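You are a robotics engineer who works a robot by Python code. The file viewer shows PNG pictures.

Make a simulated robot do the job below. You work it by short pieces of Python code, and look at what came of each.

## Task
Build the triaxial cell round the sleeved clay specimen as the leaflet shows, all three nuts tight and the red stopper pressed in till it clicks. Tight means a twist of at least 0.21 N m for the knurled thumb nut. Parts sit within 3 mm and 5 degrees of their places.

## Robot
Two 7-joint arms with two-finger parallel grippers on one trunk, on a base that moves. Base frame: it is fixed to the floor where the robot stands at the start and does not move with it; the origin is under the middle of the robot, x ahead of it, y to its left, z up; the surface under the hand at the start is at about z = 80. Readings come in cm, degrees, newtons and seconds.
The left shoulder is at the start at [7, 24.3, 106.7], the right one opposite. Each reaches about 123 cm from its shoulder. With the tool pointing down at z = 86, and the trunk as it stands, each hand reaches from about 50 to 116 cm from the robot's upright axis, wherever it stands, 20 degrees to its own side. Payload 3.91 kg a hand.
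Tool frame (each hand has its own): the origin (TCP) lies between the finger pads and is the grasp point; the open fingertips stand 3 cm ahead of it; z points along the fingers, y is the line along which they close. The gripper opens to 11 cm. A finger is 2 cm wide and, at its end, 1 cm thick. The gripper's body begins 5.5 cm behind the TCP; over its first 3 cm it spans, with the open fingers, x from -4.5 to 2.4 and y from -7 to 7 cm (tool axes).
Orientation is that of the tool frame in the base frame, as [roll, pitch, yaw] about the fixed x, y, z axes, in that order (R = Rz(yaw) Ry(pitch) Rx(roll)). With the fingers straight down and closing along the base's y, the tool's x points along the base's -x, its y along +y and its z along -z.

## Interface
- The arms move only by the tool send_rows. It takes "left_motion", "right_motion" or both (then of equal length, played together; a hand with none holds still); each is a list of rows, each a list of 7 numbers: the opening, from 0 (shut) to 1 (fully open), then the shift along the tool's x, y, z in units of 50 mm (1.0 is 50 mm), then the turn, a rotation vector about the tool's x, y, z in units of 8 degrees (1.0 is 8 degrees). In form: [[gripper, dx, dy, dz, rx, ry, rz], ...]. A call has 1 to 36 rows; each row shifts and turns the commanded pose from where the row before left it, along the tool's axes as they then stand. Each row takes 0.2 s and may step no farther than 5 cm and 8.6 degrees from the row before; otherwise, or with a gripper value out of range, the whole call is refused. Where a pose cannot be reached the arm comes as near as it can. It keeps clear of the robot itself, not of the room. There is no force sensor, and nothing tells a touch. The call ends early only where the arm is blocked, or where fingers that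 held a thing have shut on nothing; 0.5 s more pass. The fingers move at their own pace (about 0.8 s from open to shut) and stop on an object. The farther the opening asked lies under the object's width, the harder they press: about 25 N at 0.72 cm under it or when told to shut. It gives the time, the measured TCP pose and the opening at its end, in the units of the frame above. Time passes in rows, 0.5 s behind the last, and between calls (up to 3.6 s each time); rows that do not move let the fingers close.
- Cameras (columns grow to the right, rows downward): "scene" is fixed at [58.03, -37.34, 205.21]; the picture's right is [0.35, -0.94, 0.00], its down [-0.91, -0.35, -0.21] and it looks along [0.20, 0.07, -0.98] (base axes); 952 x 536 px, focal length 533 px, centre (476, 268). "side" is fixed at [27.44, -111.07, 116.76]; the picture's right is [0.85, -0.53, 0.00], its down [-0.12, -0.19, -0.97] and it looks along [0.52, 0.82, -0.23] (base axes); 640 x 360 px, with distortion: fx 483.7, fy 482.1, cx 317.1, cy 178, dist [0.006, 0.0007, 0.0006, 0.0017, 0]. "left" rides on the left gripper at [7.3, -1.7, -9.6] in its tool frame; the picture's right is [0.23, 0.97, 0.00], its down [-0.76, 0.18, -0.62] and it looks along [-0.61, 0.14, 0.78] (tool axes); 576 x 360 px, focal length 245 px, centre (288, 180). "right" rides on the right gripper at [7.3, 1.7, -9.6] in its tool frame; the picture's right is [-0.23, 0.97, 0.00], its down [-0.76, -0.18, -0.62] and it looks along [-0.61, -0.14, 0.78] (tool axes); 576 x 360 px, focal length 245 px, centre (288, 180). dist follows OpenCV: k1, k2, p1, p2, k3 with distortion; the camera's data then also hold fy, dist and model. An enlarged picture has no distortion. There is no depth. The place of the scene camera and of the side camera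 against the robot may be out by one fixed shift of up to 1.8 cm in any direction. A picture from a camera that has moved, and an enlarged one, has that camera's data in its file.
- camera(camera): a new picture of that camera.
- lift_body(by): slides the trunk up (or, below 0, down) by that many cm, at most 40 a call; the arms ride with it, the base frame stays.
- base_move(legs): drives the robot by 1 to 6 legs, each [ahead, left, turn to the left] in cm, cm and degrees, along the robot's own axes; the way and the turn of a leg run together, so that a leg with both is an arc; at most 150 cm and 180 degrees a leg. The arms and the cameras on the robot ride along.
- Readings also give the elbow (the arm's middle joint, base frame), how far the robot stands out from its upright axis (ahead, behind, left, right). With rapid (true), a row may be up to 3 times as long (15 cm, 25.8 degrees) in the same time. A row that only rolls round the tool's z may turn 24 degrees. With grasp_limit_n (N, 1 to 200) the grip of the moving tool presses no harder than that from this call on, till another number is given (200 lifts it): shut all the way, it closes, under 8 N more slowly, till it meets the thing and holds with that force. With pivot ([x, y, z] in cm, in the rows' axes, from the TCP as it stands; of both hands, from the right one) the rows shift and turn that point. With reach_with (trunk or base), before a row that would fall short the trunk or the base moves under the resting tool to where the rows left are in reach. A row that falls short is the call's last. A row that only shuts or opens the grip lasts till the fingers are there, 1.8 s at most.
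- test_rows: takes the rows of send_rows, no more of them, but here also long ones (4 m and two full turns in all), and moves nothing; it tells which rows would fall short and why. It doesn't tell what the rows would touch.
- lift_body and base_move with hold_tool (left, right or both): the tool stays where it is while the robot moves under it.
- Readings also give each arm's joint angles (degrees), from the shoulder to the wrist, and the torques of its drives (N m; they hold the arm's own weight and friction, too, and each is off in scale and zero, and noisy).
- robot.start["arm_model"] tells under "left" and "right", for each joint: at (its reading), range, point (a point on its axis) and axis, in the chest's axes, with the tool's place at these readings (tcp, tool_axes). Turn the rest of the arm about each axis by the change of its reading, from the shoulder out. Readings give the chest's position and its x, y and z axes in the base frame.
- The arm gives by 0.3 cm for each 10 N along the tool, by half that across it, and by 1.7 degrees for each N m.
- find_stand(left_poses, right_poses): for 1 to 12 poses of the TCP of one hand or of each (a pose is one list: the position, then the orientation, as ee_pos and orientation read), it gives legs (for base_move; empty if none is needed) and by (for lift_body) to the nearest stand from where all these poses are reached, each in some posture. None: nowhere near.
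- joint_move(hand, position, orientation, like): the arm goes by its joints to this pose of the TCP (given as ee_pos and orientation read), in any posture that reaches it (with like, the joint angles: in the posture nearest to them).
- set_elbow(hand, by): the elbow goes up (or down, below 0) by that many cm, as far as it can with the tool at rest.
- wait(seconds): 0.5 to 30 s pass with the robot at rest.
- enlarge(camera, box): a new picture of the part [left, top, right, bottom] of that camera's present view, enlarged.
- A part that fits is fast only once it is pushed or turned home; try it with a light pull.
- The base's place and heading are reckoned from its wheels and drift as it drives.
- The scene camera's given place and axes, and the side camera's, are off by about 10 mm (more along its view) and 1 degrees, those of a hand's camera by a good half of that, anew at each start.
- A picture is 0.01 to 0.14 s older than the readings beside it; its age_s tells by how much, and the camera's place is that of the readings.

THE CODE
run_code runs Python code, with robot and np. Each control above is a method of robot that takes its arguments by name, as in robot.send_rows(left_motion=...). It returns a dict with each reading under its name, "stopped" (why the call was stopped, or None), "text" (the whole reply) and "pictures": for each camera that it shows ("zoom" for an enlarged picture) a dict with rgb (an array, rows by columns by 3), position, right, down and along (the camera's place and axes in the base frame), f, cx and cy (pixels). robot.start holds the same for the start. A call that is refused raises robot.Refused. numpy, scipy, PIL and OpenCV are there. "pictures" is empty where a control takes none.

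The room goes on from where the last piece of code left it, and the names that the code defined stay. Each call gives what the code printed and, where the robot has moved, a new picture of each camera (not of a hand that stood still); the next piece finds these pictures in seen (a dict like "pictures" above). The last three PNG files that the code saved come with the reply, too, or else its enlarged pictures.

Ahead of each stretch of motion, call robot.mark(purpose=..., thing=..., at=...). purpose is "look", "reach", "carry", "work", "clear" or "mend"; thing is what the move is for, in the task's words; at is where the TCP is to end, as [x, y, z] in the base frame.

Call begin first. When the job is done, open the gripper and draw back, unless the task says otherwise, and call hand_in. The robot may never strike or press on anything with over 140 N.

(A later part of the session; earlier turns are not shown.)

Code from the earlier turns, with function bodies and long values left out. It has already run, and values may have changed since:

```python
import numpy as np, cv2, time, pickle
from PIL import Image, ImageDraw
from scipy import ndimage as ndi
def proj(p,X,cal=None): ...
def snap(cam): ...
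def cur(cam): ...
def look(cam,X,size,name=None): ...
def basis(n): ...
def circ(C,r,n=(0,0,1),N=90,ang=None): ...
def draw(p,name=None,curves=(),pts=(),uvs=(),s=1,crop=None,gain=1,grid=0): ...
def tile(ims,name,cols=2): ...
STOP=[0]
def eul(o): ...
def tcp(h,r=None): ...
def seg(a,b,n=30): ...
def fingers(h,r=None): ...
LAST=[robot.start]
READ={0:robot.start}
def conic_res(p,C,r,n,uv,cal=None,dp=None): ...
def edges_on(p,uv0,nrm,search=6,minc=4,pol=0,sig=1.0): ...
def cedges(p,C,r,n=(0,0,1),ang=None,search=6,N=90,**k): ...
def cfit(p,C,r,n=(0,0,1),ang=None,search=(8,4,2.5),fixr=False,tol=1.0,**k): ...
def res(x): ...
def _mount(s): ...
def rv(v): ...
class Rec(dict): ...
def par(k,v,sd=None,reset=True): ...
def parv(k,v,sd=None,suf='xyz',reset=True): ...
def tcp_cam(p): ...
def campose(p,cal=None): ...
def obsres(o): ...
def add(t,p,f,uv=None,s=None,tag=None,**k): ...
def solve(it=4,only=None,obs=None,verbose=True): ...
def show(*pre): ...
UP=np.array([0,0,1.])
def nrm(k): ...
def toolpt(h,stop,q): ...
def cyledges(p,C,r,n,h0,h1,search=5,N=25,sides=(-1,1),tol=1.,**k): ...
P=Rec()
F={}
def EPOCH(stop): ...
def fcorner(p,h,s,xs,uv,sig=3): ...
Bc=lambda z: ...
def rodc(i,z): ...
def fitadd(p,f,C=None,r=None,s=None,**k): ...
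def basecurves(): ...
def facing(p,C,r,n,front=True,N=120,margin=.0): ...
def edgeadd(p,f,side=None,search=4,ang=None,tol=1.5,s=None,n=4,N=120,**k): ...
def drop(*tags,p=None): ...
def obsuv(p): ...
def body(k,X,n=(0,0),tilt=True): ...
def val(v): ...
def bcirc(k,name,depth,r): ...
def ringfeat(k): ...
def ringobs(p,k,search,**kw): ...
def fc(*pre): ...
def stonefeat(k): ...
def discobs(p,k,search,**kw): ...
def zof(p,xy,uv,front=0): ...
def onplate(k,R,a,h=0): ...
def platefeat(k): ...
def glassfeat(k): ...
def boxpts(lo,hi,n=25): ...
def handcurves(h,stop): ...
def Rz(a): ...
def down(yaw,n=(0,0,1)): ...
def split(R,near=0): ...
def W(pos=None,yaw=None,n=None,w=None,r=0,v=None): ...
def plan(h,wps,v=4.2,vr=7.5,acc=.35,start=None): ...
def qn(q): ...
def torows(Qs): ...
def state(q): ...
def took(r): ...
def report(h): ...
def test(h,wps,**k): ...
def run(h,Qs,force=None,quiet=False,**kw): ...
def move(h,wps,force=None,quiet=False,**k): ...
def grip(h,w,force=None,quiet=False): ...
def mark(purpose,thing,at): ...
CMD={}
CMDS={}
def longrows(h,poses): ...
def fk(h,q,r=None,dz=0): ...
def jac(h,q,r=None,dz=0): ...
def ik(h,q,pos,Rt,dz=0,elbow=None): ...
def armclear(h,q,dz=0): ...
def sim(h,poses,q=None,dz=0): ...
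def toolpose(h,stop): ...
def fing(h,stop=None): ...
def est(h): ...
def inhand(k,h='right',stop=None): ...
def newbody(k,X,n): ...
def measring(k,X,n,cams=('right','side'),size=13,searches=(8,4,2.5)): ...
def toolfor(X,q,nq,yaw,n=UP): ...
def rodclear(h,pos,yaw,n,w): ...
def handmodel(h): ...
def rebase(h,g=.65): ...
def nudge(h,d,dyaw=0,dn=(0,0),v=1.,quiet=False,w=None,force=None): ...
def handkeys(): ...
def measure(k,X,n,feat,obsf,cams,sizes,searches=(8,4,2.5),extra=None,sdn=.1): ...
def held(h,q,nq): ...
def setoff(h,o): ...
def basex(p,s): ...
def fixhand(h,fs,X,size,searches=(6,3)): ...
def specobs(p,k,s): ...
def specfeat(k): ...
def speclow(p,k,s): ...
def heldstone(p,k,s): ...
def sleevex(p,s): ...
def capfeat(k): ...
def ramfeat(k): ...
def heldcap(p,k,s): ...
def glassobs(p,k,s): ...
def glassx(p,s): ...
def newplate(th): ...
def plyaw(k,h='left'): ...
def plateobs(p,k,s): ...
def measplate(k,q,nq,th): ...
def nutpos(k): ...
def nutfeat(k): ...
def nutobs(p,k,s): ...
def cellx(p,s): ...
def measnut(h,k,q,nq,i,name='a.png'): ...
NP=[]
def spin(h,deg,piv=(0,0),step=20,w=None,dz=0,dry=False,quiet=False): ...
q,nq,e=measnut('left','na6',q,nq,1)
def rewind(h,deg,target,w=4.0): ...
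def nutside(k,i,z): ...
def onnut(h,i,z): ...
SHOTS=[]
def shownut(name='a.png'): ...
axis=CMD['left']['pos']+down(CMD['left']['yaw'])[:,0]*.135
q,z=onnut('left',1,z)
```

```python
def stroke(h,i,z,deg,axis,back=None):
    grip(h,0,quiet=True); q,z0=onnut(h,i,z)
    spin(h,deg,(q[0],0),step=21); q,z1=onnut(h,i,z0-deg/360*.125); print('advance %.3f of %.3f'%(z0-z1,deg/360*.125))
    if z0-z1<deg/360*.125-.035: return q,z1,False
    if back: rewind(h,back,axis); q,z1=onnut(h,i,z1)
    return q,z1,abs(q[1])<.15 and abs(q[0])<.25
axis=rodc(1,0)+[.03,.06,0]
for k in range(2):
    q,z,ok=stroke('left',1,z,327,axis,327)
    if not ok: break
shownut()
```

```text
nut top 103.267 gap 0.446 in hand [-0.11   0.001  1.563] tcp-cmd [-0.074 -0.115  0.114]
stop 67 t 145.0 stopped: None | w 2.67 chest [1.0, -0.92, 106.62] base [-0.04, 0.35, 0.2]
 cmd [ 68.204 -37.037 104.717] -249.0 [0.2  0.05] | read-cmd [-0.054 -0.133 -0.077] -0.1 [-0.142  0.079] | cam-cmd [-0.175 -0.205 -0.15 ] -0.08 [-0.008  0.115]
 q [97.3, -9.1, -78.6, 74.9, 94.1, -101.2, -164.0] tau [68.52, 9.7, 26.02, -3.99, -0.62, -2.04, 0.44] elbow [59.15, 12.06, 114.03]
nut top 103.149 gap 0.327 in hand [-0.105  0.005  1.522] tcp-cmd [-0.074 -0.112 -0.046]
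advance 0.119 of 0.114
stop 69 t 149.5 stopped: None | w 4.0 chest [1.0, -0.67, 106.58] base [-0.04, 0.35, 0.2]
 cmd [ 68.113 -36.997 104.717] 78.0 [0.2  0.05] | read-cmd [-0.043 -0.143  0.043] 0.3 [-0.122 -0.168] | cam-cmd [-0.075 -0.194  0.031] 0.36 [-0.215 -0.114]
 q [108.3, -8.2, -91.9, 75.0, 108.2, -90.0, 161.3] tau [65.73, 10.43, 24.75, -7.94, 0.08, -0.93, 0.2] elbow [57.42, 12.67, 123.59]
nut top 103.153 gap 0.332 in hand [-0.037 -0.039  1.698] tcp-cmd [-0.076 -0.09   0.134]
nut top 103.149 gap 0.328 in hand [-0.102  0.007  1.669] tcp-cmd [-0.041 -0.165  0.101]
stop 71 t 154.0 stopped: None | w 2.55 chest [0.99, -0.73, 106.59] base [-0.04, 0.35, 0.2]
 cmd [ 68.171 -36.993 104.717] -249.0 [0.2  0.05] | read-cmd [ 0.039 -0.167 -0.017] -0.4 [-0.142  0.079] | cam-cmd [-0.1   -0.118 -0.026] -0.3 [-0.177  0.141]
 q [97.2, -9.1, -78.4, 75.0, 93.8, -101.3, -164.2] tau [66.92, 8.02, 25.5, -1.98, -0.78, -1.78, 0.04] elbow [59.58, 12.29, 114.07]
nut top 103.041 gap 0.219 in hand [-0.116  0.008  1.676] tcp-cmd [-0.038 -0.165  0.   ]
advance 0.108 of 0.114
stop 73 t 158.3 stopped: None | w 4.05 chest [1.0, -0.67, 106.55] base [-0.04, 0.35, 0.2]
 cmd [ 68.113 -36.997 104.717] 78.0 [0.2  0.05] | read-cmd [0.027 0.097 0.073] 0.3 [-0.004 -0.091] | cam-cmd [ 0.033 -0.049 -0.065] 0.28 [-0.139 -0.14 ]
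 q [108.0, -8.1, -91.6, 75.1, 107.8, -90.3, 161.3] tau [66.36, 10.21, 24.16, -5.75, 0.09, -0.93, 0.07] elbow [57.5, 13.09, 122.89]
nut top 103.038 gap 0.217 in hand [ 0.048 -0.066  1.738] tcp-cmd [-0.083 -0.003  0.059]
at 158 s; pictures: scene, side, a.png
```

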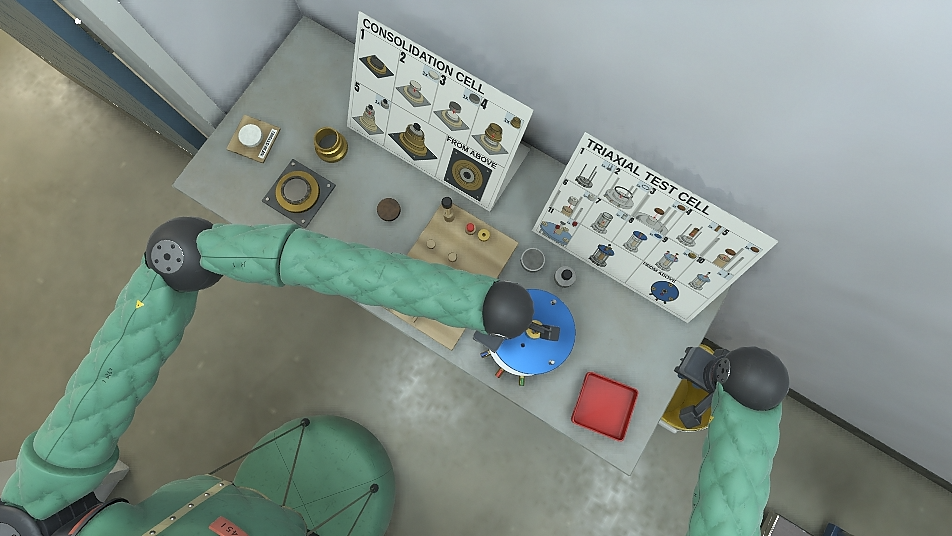

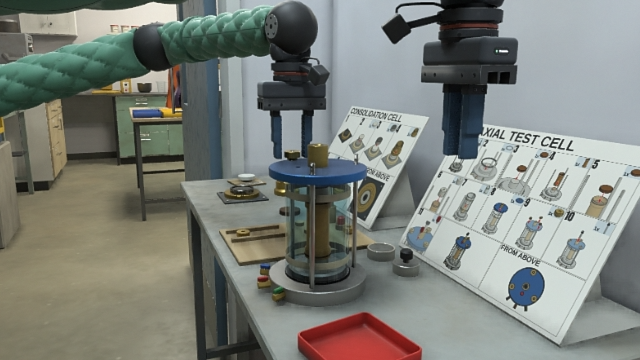

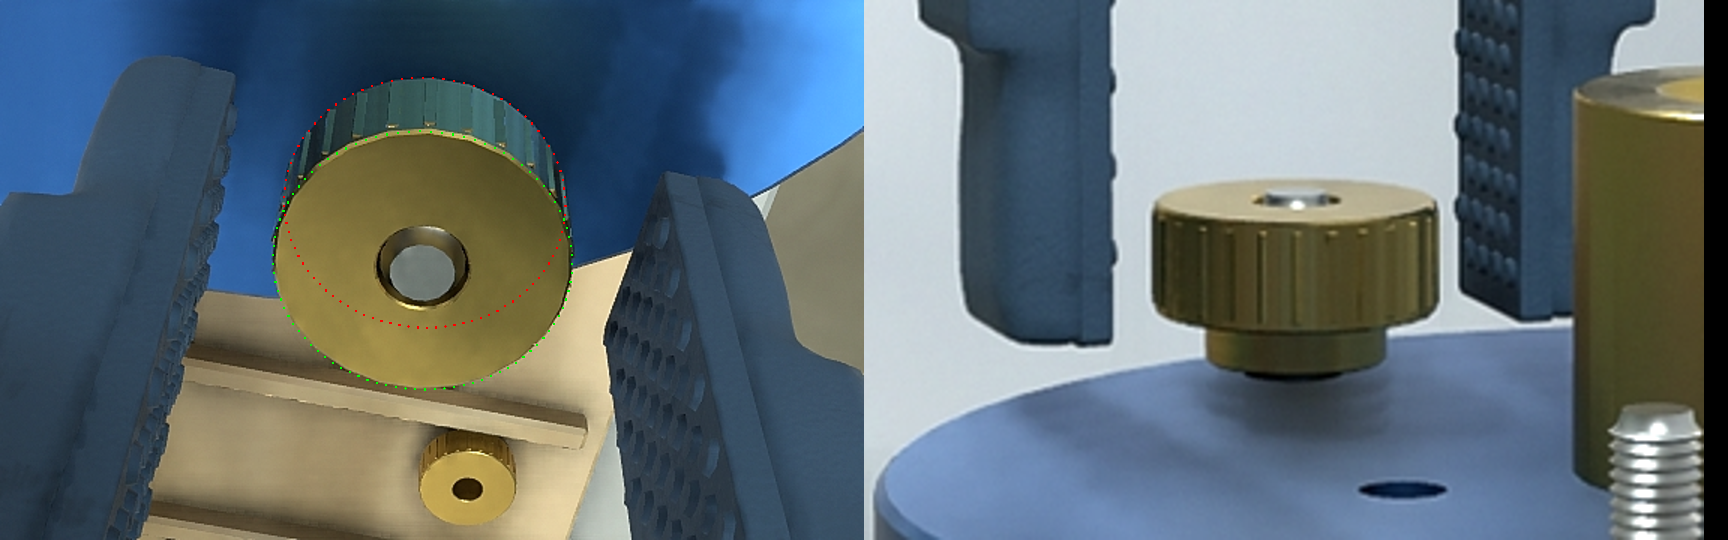

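```python
def unwrap(shot,i,cam=0,rel=True):
    st,p,ps,k=shot; p=(p,ps)[cam]; z=P[k+'.z']; C=rodc(i,z); c,_=campose(p); a0=np.degrees(np.arctan2(*(c-C)[1::-1])); a=a0+np.arange(-50,50,.25)
    g=p['rgb'].astype(np.float32).mean(2); rows=[]
    for d in np.linspace(.3,.95,14):
        uv=proj(p,circ(C-[0,0,d],1.39,ang=a)).astype(np.float32); rows.append(cv2.remap(g,uv[None,:,0],uv[None,:,1],cv2.INTER_CUBIC)[0])
    return a,np.log(np.mean(rows,0)+5)
def ridge(shot,i,cam=0,N=24):
    a,v=unwrap(shot,i,cam); v=np.abs(np.gradient(ndi.gaussian_filter1d(v,1))); v=(v-v.mean())*np.hanning(len(v))
    c=(v*np.exp(1j*np.radians(a)*N)).sum(); return (np.degrees(np.angle(c))/N)%(360/N),abs(c)
for N in (20,22,24,26,28): print(N,[round(ridge(s,1,0,N)[1],2) for s in SHOTS[-4:]])
q,z,ok=stroke('left',1,z,327,axis,327)
for s in SHOTS[-9:]: 
    y=split(toolpose('left',s[0])[1])[0]; print(s[0],'yaw %.1f ridge hand %.1f side %.1f rel %.1f'%(y,ridge(s,1,0)[0],ridge(s,1,1)[0],(ridge(s,1,0)[0]-y)%15))
shownut()
```

```text
20 [np.float64(0.86), np.float64(1.0), np.float64(0.64), np.float64(0.26)]
22 [np.float64(1.05), np.float64(1.96), np.float64(1.03), np.float64(0.39)]
24 [np.float64(2.65), np.float64(3.89), np.float64(3.17), np.float64(0.64)]
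26 [np.float64(4.14), np.float64(5.48), np.float64(4.95), np.float64(0.78)]
28 [np.float64(4.36), np.float64(5.47), np.float64(5.06), np.float64(0.67)]
nut top 103.043 gap 0.221 in hand [0.005 0.011 1.842] tcp-cmd [-0.015 -0.059  0.167]
stop 75 t 162.8 stopped: None | w 2.54 chest [1.02, -0.88, 106.6] base [-0.04, 0.34, 0.2]
 cmd [ 68.111 -36.997 104.717] -249.0 [0.2  0.05] | read-cmd [-0.021 -0.033  0.013] -0.2 [-0.4    0.195] | cam-cmd [-0.036 -0.14   0.054] -0.19 [-0.271  0.076]
 q [97.2, -9.0, -78.4, 75.3, 93.7, -101.3, -163.9] tau [68.18, 6.3, 26.71, 0.35, 0.84, -1.97, 0.18] elbow [59.26, 12.2, 114.02]
nut top 102.904 gap 0.082 in hand [-0.062  0.005  1.848] tcp-cmd [-0.003 -0.112  0.035]
advance 0.139 of 0.114
stop 77 t 167.0 stopped: None | w 4.01 chest [0.91, -0.65, 106.53] base [-0.04, 0.35, 0.2]
 cmd [ 68.113 -36.997 104.717] 78.0 [0.2  0.05] | read-cmd [ 0.047 -0.063  0.113] 0.2 [-0.102 -0.07 ] | cam-cmd [-0.032 -0.062  0.055] 0.24 [-0.192 -0.064]
 q [107.6, -8.2, -91.0, 75.0, 107.3, -90.7, 161.3] tau [66.99, 10.7, 25.37, -6.33, 0.32, -1.14, 0.08] elbow [57.84, 12.97, 122.51]
nut top 102.928 gap 0.107 in hand [-0.024 -0.024  1.898] tcp-cmd [-0.058 -0.079  0.109]
66 yaw 78.4 ridge hand 10.1 side 12.4 rel 6.7
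67 yaw 110.9 ridge hand 13.8 side 6.8 rel 7.8
69 yaw 78.4 ridge hand 1.3 side 6.9 rel 12.9
70 yaw 78.4 ridge hand 1.6 side 6.2 rel 13.3
71 yaw 110.7 ridge hand 11.2 side 11.2 rel 5.5
73 yaw 78.3 ridge hand 14.2 side 1.7 rel 10.9
74 yaw 78.3 ridge hand 13.5 side 1.0 rel 10.2
75 yaw 110.8 ridge hand 1.2 side 6.8 rel 10.3
77 yaw 78.2 ridge hand 4.1 side 6.6 rel 0.8
at 167 s; pictures: scene, side, a.png
```

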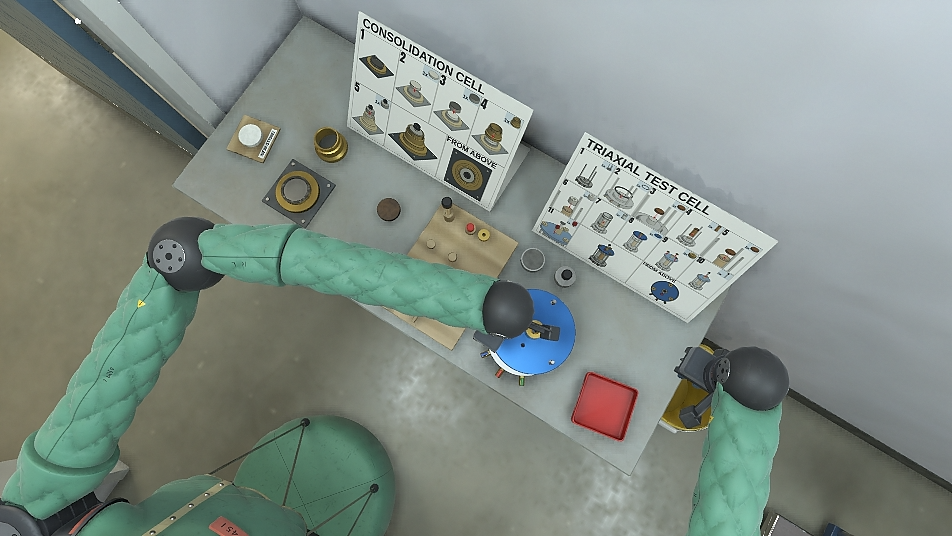

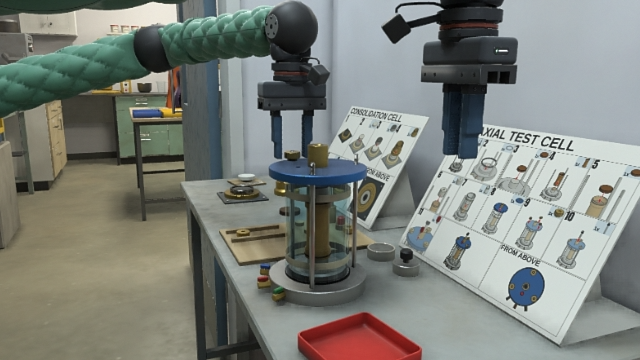

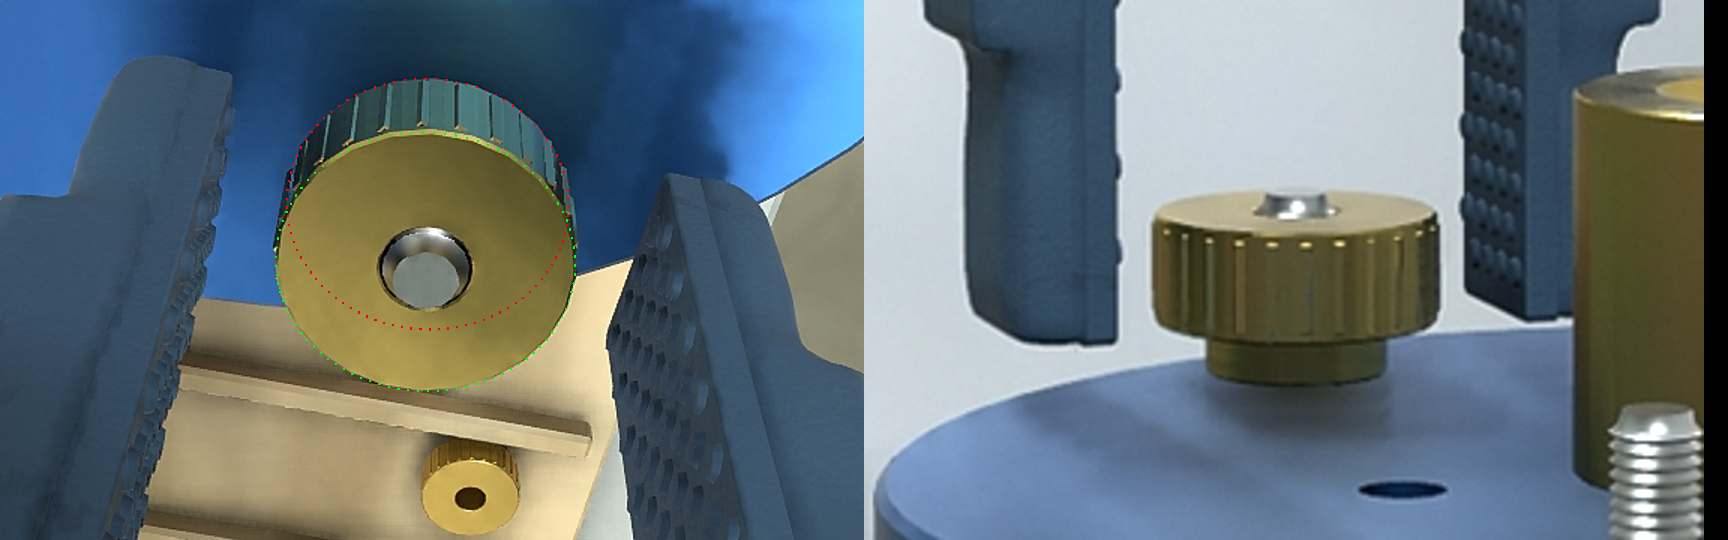

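```python
def polar(shot,i):
    st,p,ps,k=shot; C=rodc(i,P[k+'.z']); g=p['rgb'].astype(np.float32).mean(2); a=np.arange(0,360,1.)
    uv=np.stack([proj(p,circ(C,r,ang=a)) for r in np.linspace(.62,1.22,30)]).astype(np.float32)
    v=np.log(cv2.remap(g,uv[...,0],uv[...,1],cv2.INTER_CUBIC)+5); md=('nearest','wrap')
    v=ndi.gaussian_filter(v,(1.5,2),mode=md)-ndi.gaussian_filter(v,(6,9),mode=md); return np.clip(v/v.std(),-2.5,2.5)
def turnof(s1,s2,i):
    a,b=polar(s1,i),polar(s2,i); cc=np.array([(np.roll(a,k,1)*b).mean() for k in range(360)]); k=cc.argmax(); return int((-k)%360),round(float(cc[k]),2)
def band(shot,i,cam=0):
    st,p,ps,k=shot; p=(p,ps)[cam]; C=rodc(i,P[k+'.z']); c,_=campose(p); a=np.degrees(np.arctan2(*(c-C)[1::-1]))+np.arange(-55,55,.15)
    uv=np.stack([proj(p,circ(C-[0,0,d],1.39,ang=a)) for d in np.linspace(0,1.1,50)]).astype(np.float32); return cv2.remap(p['rgb'],uv[...,0],uv[...,1],cv2.INTER_CUBIC)
S={s[0]:s for s in SHOTS}
for a,b in [(65,69),(69,73),(73,77),(70,71),(74,75),(75,77)]: print(a,b,turnof(S[a],S[b],1))
for N in (25,26,27,28,29): print(N,np.sum([ridge(s,1,0,N)[1] for s in SHOTS]))
for s in SHOTS[-9:]: 
    y=split(toolpose('left',s[0])[1])[0]; print(s[0],'yaw %.1f ridge hand %.1f side %.1f rel %.1f'%(y,ridge(s,1,0,27)[0],ridge(s,1,1,27)[0],(ridge(s,1,0,27)[0]-y)%(360/27)))
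Image.fromarray(np.hstack([np.vstack([band(S[k],1,c) for k in (65,66,67,69,70,71,73,74,75,77)]) for c in (0,1)])).save('a.png')
Image.fromarray(np.vstack([np.uint8(128+50*polar(S[k],1)) for k in (65,69,73,77)])).resize((1440,480)).save('b.png')
```

```text
65 69 (359, 0.72)
69 73 (2, 0.5)
73 77 (1, 0.66)
70 71 (311, 0.25)
74 75 (351, 0.21)
75 77 (9, 0.21)
25 25.114585384875365
26 28.465547000825865
27 29.463668501074537
28 28.013203476529185
29 24.54783679692666
66 yaw 78.4 ridge hand 10.7 side 11.8 rel 12.3
67 yaw 110.9 ridge hand 4.0 side 3.8 rel 13.1
69 yaw 78.4 ridge hand 4.4 side 3.5 rel 6.1
70 yaw 78.4 ridge hand 4.7 side 4.4 rel 6.3
71 yaw 110.7 ridge hand 3.2 side 2.5 rel 12.5
73 yaw 78.3 ridge hand 3.7 side 0.5 rel 5.4
74 yaw 78.3 ridge hand 3.3 side 0.4 rel 4.9
75 yaw 110.8 ridge hand 6.4 side 6.1 rel 2.2
77 yaw 78.2 ridge hand 6.6 side 4.9 rel 8.4
at 167 s; pictures: a.png, b.png
```

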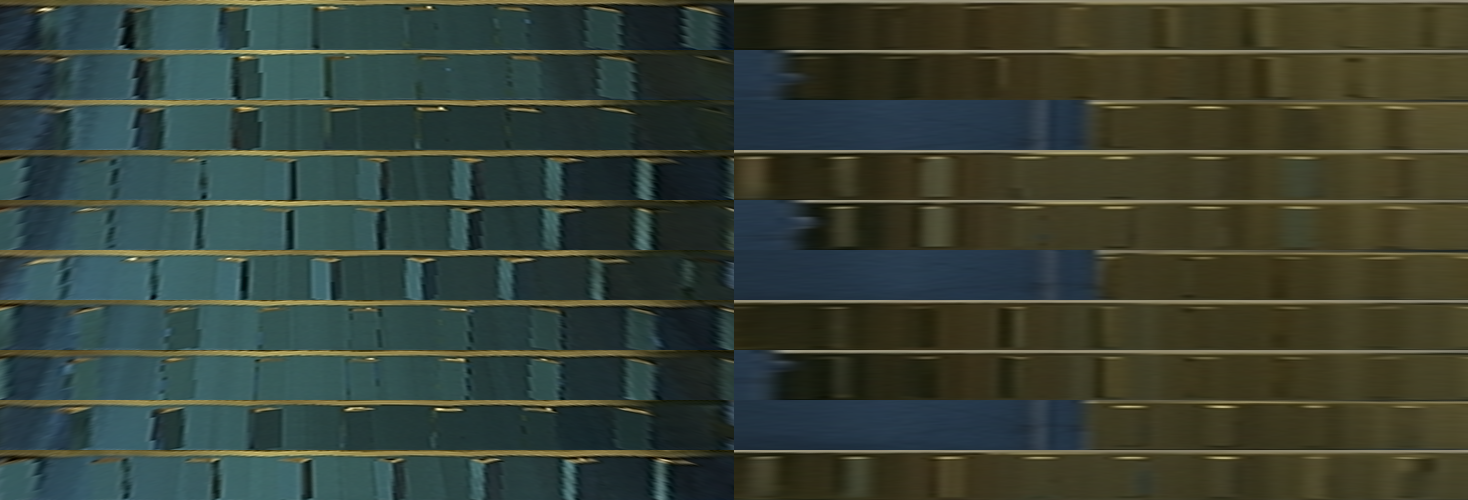

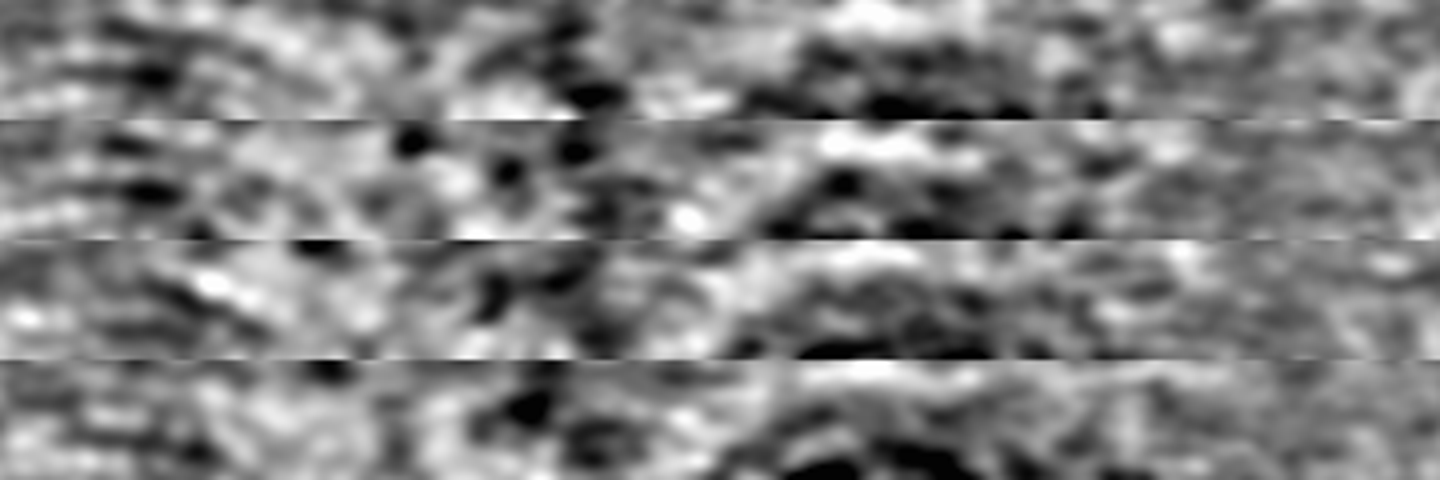

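```python
def ridge(shot,i,cam=0,N=26):
    a,v=unwrap(shot,i,cam); v=np.abs(np.gradient(ndi.gaussian_filter1d(v,1))); v=(v-v.mean())*np.hanning(len(v))
    c=(v*np.exp(1j*np.radians(a)*N)).sum(); return (np.degrees(np.angle(c))/N)%(360/N),abs(c)
def tstate(h,i):
    s=SHOTS[-1]; y=est(h)[1]; r=ridge(s,i,0)[0]; print('   >> yaw %.1f lag %.2f tau7 %.2f ridge abs %.1f rel %.1f w %.2f'%(y,y-CMD[h]['yaw'],LAST[0][h+'_joint torques'][6],r,(r-y)%(360/26),LAST[0][h+'_width']))
def bands(n,i,name='b.png'): Image.fromarray(np.clip(np.hstack([np.vstack([band(s,i,c) for s in SHOTS[-n:]]) for c in (0,1)])*1.6,0,255).astype(np.uint8)).save(name)
print('free tau7',np.mean([READ[k]['left_joint torques'][6] for k in range(0,60)]),np.std([READ[k]['left_joint torques'][6] for k in range(0,60)]))
grip('left',0,quiet=True); q,z=onnut('left',1,z); tstate('left',1); pv=(q[0],0)
spin('left',270,pv,step=20); q,z=onnut('left',1,z-.09); tstate('left',1)
shownut(); bands(2,1)
```

```text
free tau7 0.22033333333333333 0.12371966519335377
nut top 102.928 gap 0.107 in hand [-0.005  0.007  1.79 ] tcp-cmd [-0.022 -0.065  0.001]
   >> yaw 78.3 lag 0.26 tau7 0.21 ridge abs 10.7 rel 1.7 w 2.65
stop 79 t 171.1 stopped: None | w 2.69 chest [0.99, -0.64, 106.44] base [-0.04, 0.35, 0.2]
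 cmd [ 68.12  -36.993 104.717] -192.0 [0.2  0.05] | read-cmd [-0.01  -0.157  0.003] 0.3 [-0.159  0.146] | cam-cmd [-0.053 -0.185 -0.085] 0.36 [-0.112  0.153]
 q [98.3, -8.8, -79.7, 75.1, 95.4, -100.1, -106.6] tau [68.01, 5.78, 26.57, -4.08, 0.25, -1.48, -0.12] elbow [59.16, 12.56, 115.16]
nut top 102.843 gap 0.022 in hand [0.007 0.006 1.884] tcp-cmd [-0.038 -0.05   0.011]
   >> yaw -191.6 lag 0.36 tau7 -0.12 ridge abs 2.9 rel 0.7 w 2.69
at 171 s; pictures: scene, left, side, a.png, b.png
```

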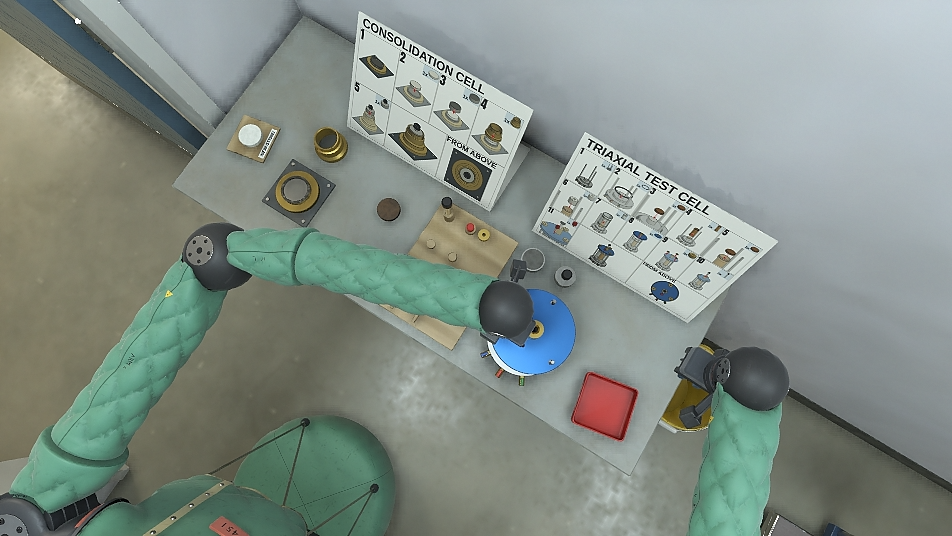

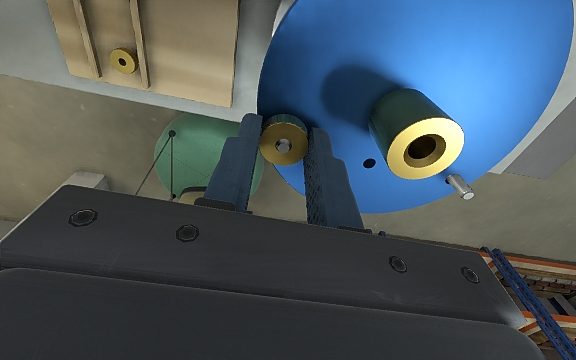

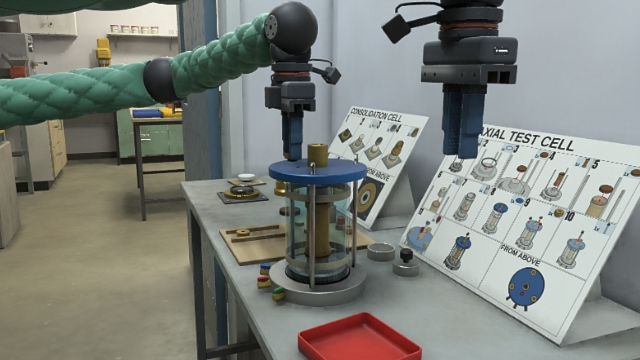

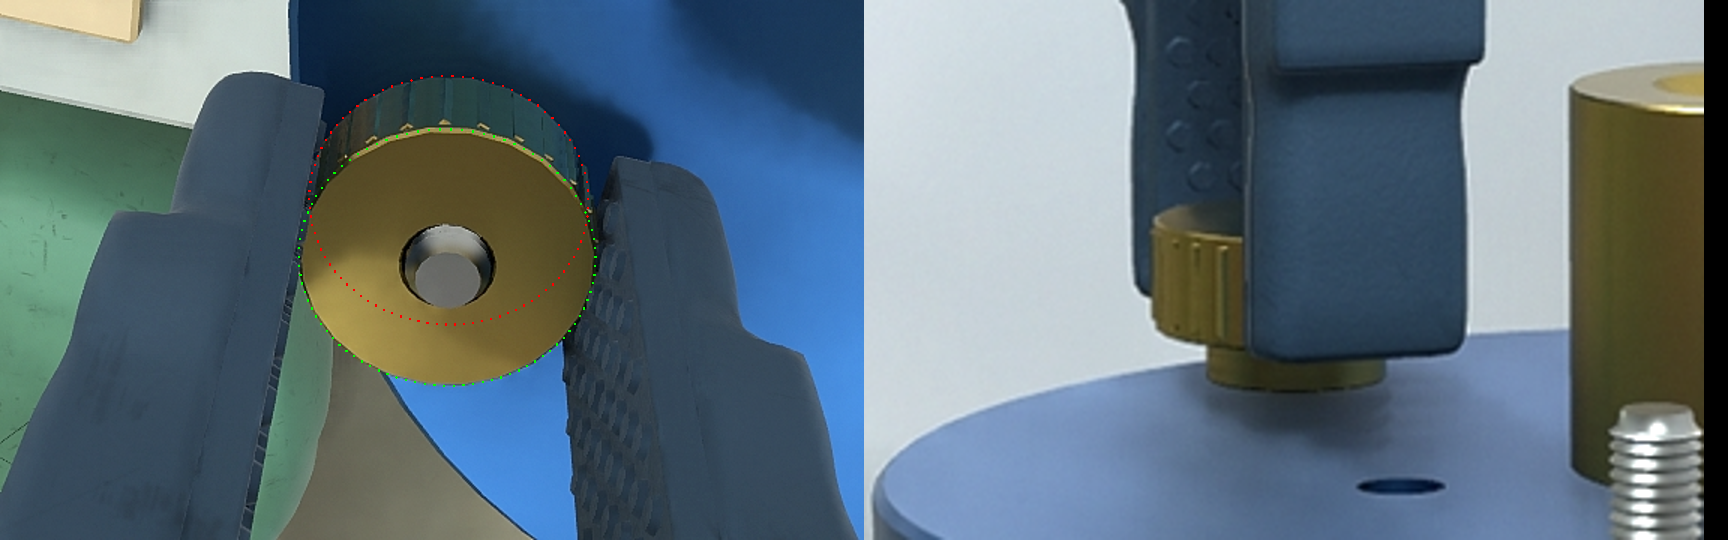

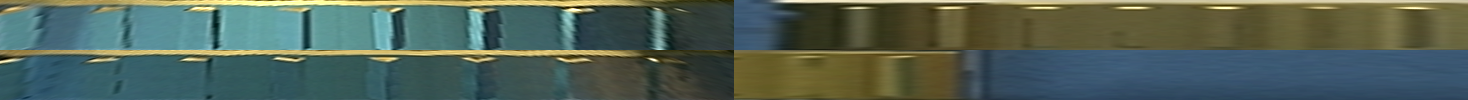

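```python
spin('left',34.6,pv,step=12); q,z=onnut('left',1,z-.01); tstate('left',1)
shownut(); bands(3,1)
```

```text
stop 80 t 172.2 stopped: None | w 2.54 chest [0.88, -0.68, 106.61] base [-0.04, 0.35, 0.2]
 cmd [ 68.118 -36.996 104.717] -226.6 [0.2  0.05] | read-cmd [ 0.002 -0.174  0.023] 0.6 [-0.059 -0.052] | cam-cmd [ 0.024 -0.039 -0.027] 0.5 [-0.165  0.003]
 q [97.4, -9.0, -78.7, 75.0, 94.2, -101.1, -141.0] tau [66.96, 6.01, 24.57, -1.94, -0.16, -1.22, -0.01] elbow [59.35, 12.12, 114.33]
nut top 102.854 gap 0.032 in hand [-0.017  0.015  1.906] tcp-cmd [-0.01  -0.062  0.043]
   >> yaw -226.1 lag 0.50 tau7 -0.01 ridge abs 2.4 rel 6.9 w 2.54
at 172 s; pictures: scene, left, side, a.png, b.png
```

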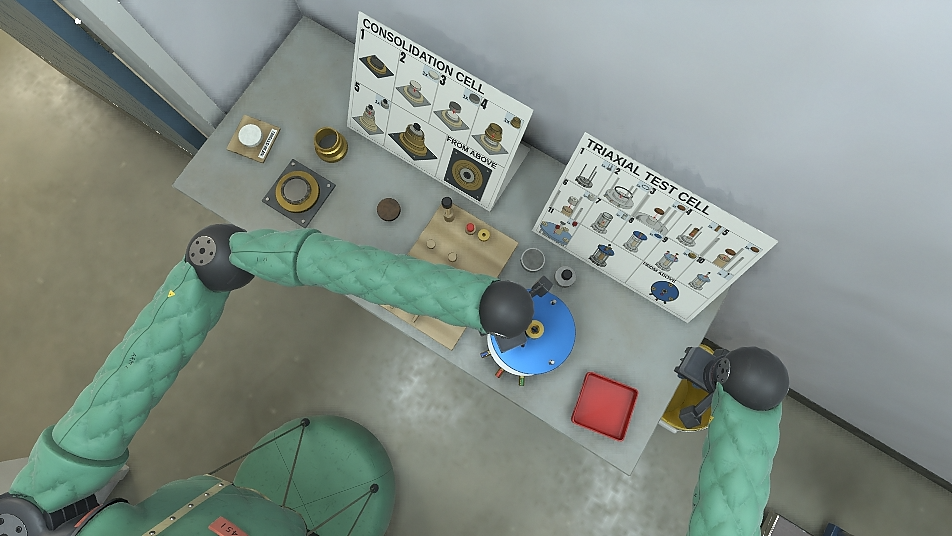

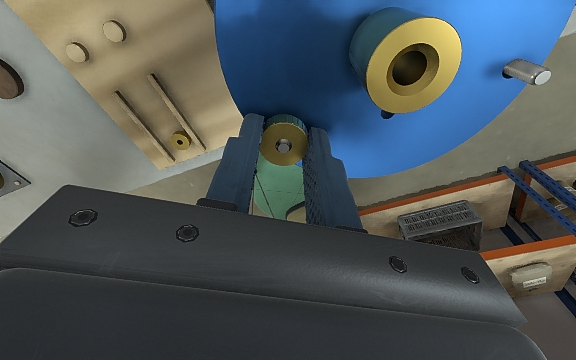

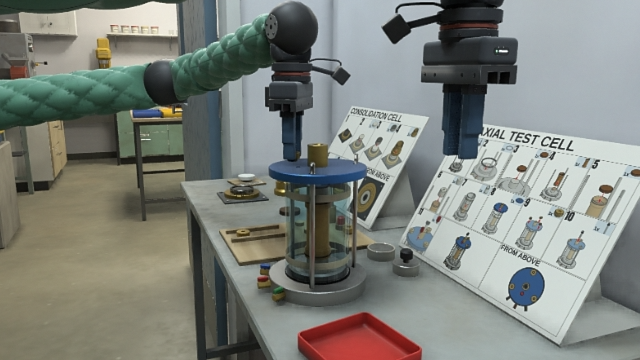

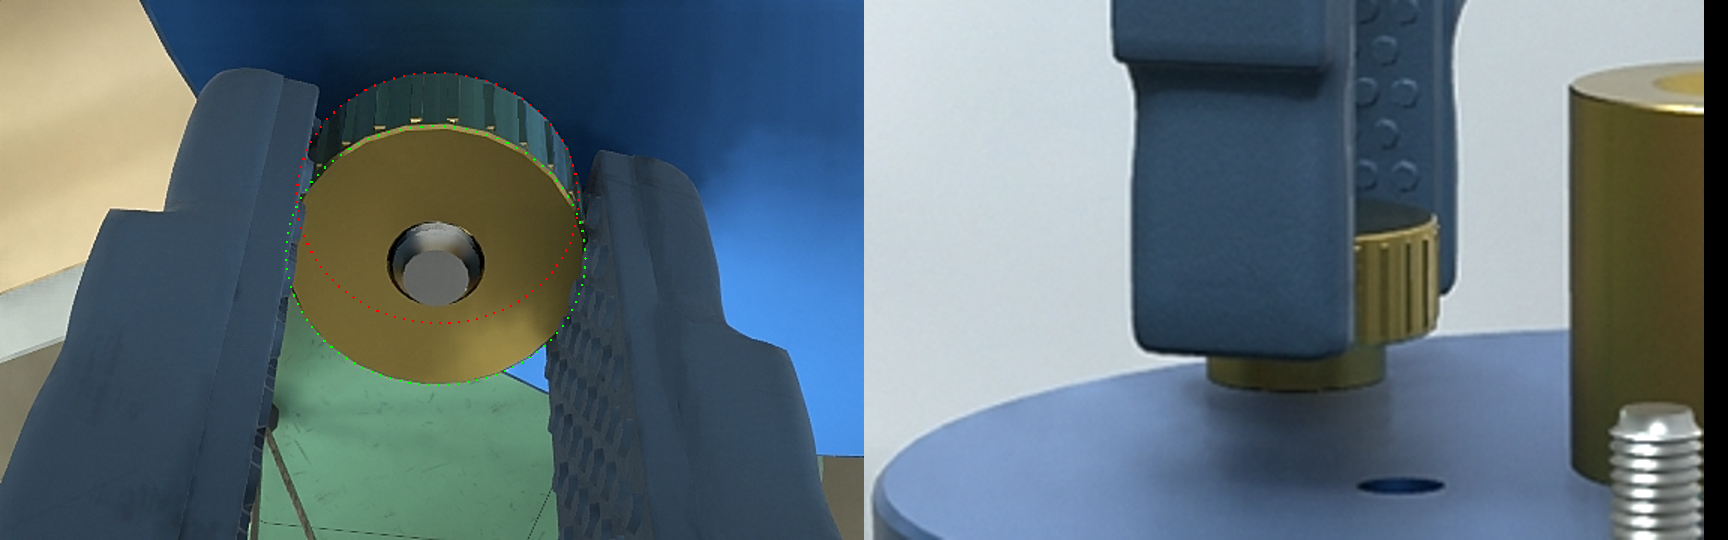

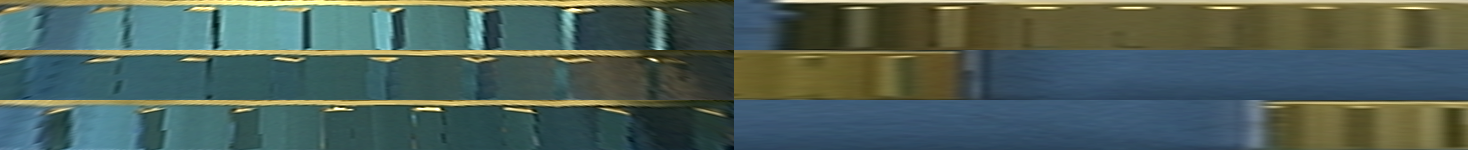

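```python
def torq(h,n=6):
    v=[robot.wait(seconds=.5) for _ in range(n)]; t=np.array([r[h+'_joint torques'][6] for r in v]); print('tau7',t,'mean %.3f'%t.mean(),'w',[r[h+'_width'] for r in v],'yaw',[r[h+'_orientation'][2] for r in v]); return t
t80=torq('left',6)
print([(k,READ[k]['left_width'],READ[k]['left_joint torques'][6]) for k in range(57,81)])
```

```text
tau7 [-0.06 -0.06 -0.07  0.16  0.16  0.09] mean 0.037 w [2.53, 2.53, 2.53, 2.53, 2.53, 2.53] yaw [-46.4, -46.5, -46.5, -46.5, -46.5, -46.5]
[(57, 2.69, 0.37), (58, 2.69, 0.24), (59, 2.69, 0.11), (60, 2.7, 0.16), (61, 2.68, 0.11), (62, 2.68, 0.24), (63, 2.7, 0.37), (64, 3.99, 0.35), (65, 3.99, 0.07), (66, 2.67, 0.15), (67, 2.67, 0.44), (68, 4.0, 0.24), (69, 4.0, 0.2), (70, 2.6, 0.24), (71, 2.55, 0.04), (72, 4.05, 0.21), (73, 4.05, 0.07), (74, 2.66, -0.05), (75, 2.54, 0.18), (76, 4.01, 0.29), (77, 4.01, 0.08), (78, 2.65, 0.21), (79, 2.69, -0.12), (80, 2.54, -0.01)]
at 175 s; pictures: scene, side
```

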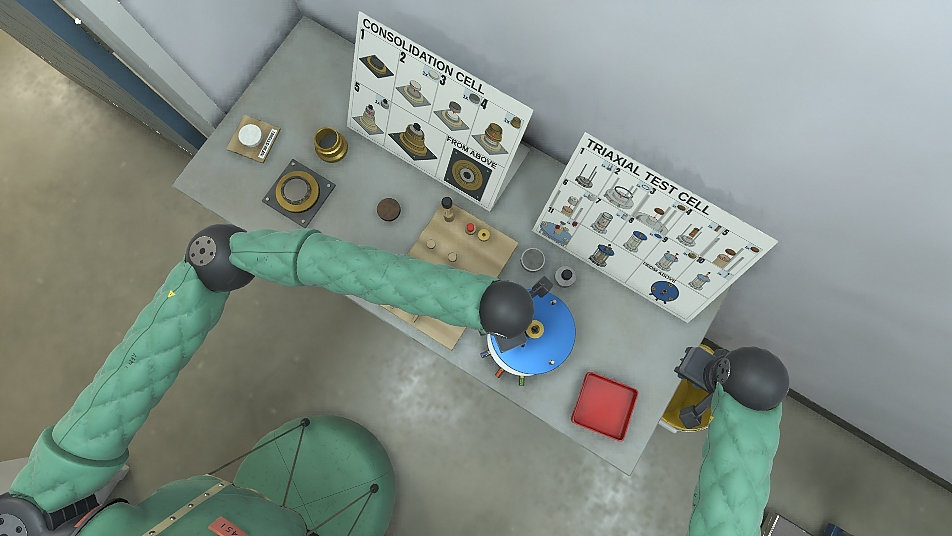

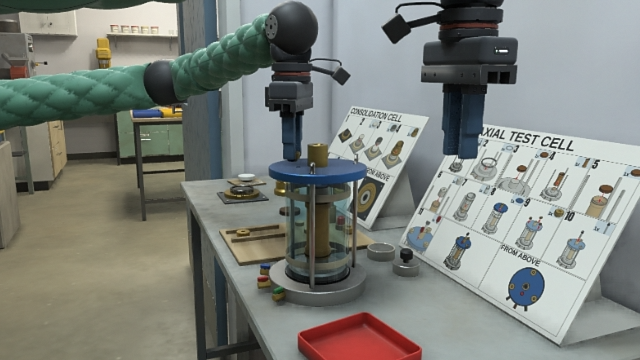

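```python
def hubz(ps,i,z0):
    C=rodc(i,z0); c,_=campose(ps); a=np.degrees(np.arctan2(*(c-C)[1::-1]))+np.arange(-50,51,2.5); zs=z0+np.arange(-.2,.2,.004)
    im=ps['rgb'].astype(np.float32); g=im[...,2]-im[...,0]*.9
    pr=np.array([cv2.remap(g,*[u[None].astype(np.float32) for u in proj(ps,circ(rodc(i,z),.9,ang=a)).T],cv2.INTER_CUBIC).mean() for z in zs])
    d=ndi.gaussian_filter1d(pr,5,order=1); k=d.argmin(); w=np.maximum(-d-.5*-d[k],0); return (zs*w).sum()/w.sum()
for s in SHOTS: print(s[0],'%.4f'%(hubz(s[2],1,P[s[3]+'.z']-1.6)-P['plF.z']),s[2]['cx'],s[2]['cy'])
tile([draw(s[2],s=6,crop=(255,180,395,255),gain=1.4) for s in SHOTS[-4:]],'a.png')
```

```text
63 0.4024 472.6 328.6
65 0.4015 472.6 328.6
66 0.4049 472.6 328.6
67 0.2790 472.6 328.6
69 0.2936 472.6 328.6
70 0.2923 472.6 328.6
71 0.1539 472.6 328.6
73 0.1683 472.6 328.6
74 0.1677 472.6 328.6
75 0.0674 472.6 328.6
77 0.0711 472.6 328.6
78 0.0708 472.6 328.6
79 0.0026 472.6 328.6
80 0.0023 472.6 328.6
at 175 s; pictures: a.png
```

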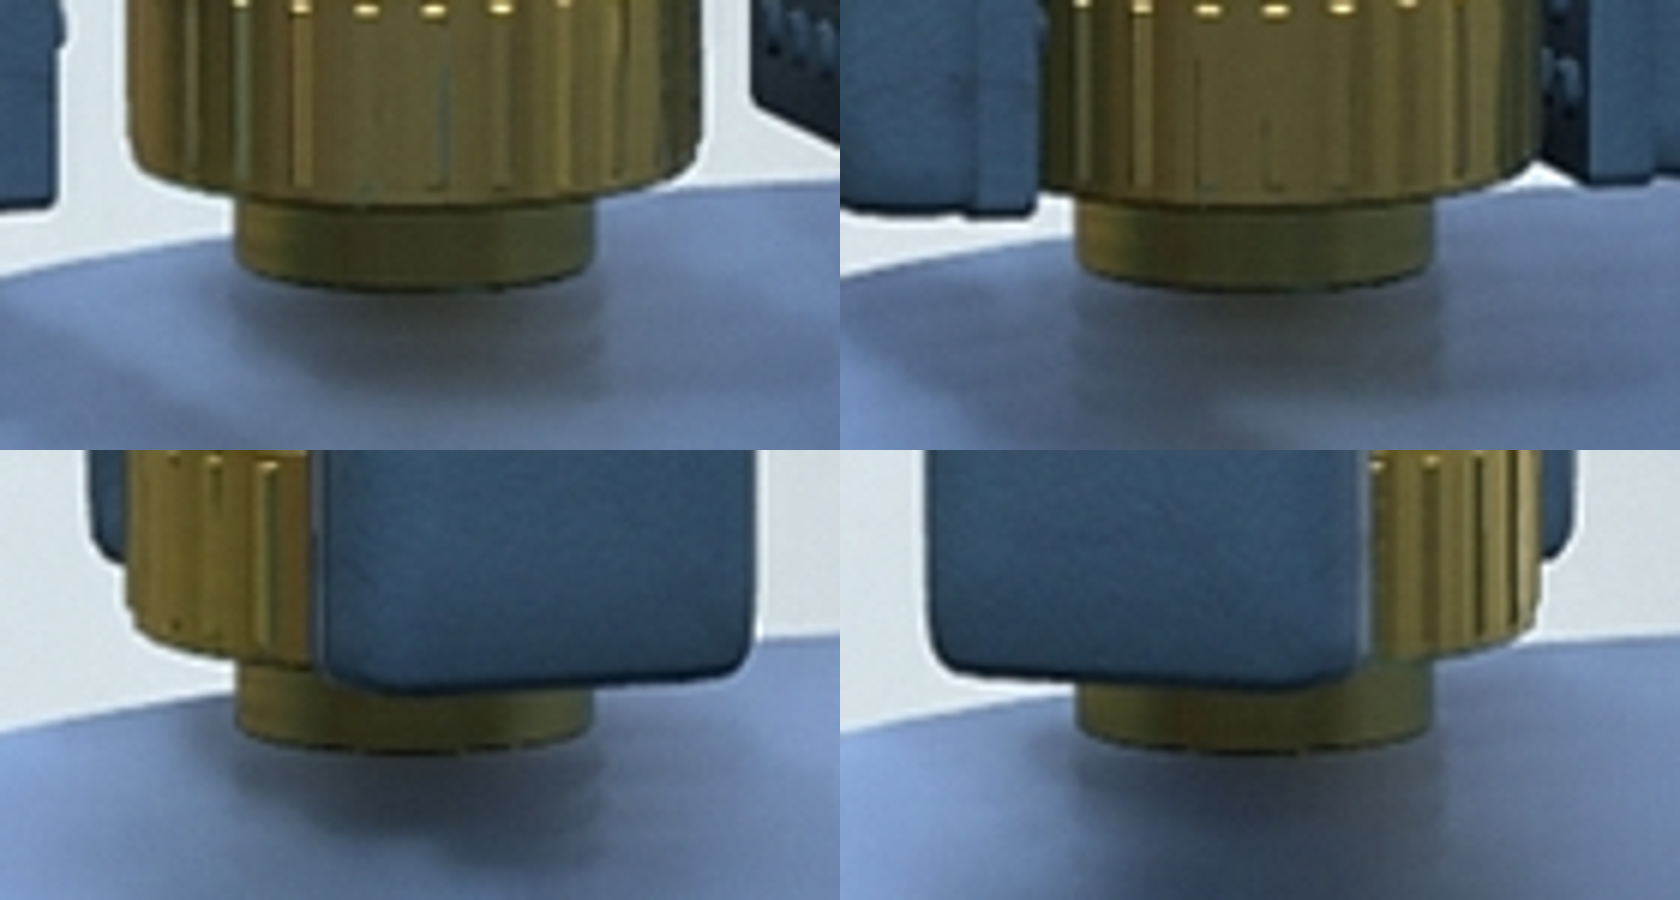

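```python
tt=[]
for k in range(4):
    r=spin('left',5,(0,0),quiet=True); tt.append(r['left_joint torques'][6]); print(r['left_width'],split(tcp('left')[1],CMD['left']['yaw'])[0]-CMD['left']['yaw'],tt[-1])
print('twist about %.2f N m'%(0.22-np.mean(tt+[-.12,-.01])))
q,z=onnut('left',1,z); tstate('left',1); print(hubz(NP[1],1,z-1.6)-P['plF.z']); bands(3,1)
```

```text
2.53 0.7005236005034874 0.11
2.63 0.8001745331467021 -0.21
2.67 0.5001745331467191 -0.22
2.72 0.3996509334407108 0.16
twist about 0.27 N m
nut top 102.853 gap 0.032 in hand [0.106 0.004 1.898] tcp-cmd [-0.072  0.05   0.033]
   >> yaw -246.2 lag 0.40 tau7 0.16 ridge abs 11.8 rel 8.7 w 2.72
-0.0007764344670988521
at 177 s; pictures: scene, left, side, b.png
```

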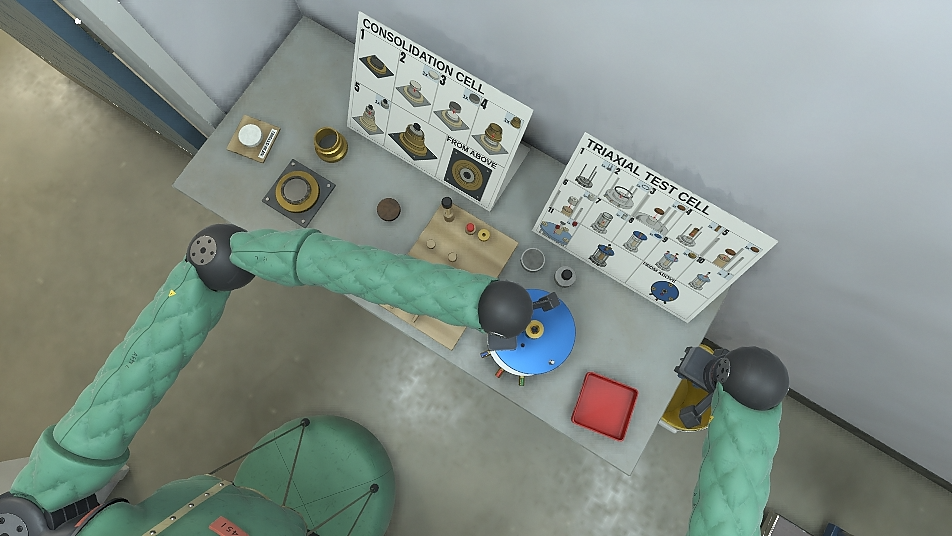

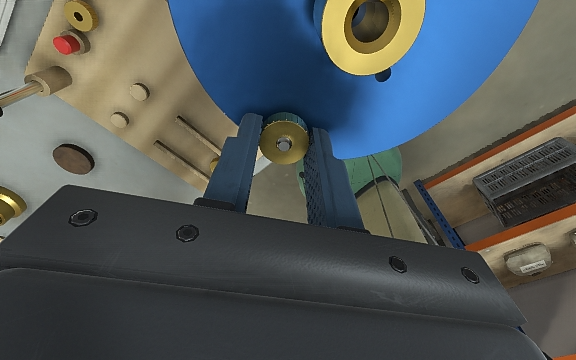

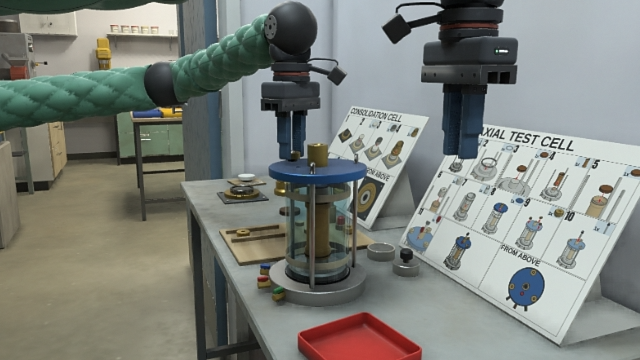

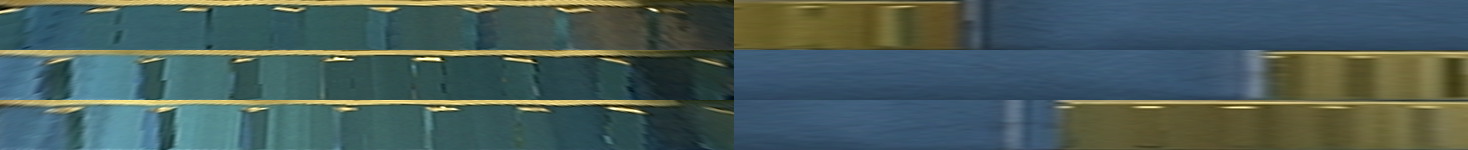

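```python
c=CMD['left']['pos']; ywN=-80; G=nutpos('n3')+[0,0,3-1.08]
wp=[W([c[0],c[1],110],-235,r=2.5),W([G[0]-2,G[1]-1,109],-160,r=8),W([G[0],G[1],97],-92,w=4.2,r=4),W(G+[0,0,2.6],ywN,UP)]
Qs=plan('left',wp,vr=8.3); print(Qs[:6,:4])
r=test('left',wp+[W(G)],vr=8.3)
if 'every row' in r['text']:
    mark('clear','first thumb nut',c+[0,0,5]); grip('left',4.0,quiet=True)
    mark('reach','second thumb nut',G); move('left',wp,vr=8.3)
    pc=look('scene',Bc(101),19)
    for i in range(3): fitadd(pc,'rtc%d'%i,search=(3,2),N=40,pol=-1)
    drop('',p=[pc])
    p1=look('left',nutpos('n3')+[0,1,0],7); fitadd(p1,'n3_h',pol=1,N=60,search=(12,4)); solve(); t,R=toolpose('left',STOP[0]); print(R.T@(nutpos('n3')-t))
    tile([draw(pc,curves=fc('plF_hi','plF_s','plF_bush')),draw(p1,s=1.5,curves=[circ(nutpos('n3'),1.4)]+fc('n3_h'))],'a.png')
```

```text
[[  68.118  -36.996  104.717 -246.6  ]
 [  68.118  -36.996  105.334 -245.246]
 [  68.118  -36.996  107.184 -241.183]
 [  68.627  -36.733  109.294 -234.414]
 [  70.23   -35.905  109.884 -226.399]
 [  72.197  -34.888  109.778 -218.385]]
25 rows: every row is in reach
stop 86 t 183.4 stopped: None | w 4.32 chest [1.02, -0.68, 106.07] base [-0.04, 0.35, 0.2]
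 cmd [ 88.528 -26.482  87.145] -80.0 [0. 0.] | read-cmd [0.042 0.092 0.175] -0.0 [-0.064 -0.214] | cam-cmd [ 0.143 -0.108  0.187] -0.14 [-0.135 -0.209]
 q [93.2, -4.6, -94.5, 57.3, 94.8, -87.2, -18.5] tau [78.22, -0.46, 22.93, -1.7, 0.28, -0.94, 0.12] elbow [60.41, 16.21, 108.88]
rtc0 scene d [ 0.009 -0.005  0.   ] r 0.302 (0.302) n 40
rtc1 scene d [0.025 0.013 0.   ] r 0.304 (0.302) n 40
rtc2 scene d [-0.002  0.021  0.   ] r 0.300 (0.302) n 40
n3_h left d [0.009 0.095 0.   ] r 0.448 (0.444) n 60
obs 276 rms 0.55 bad []
[ 0.081 -0.076  4.727]
at 183 s; pictures: scene, left, side, a.png
```

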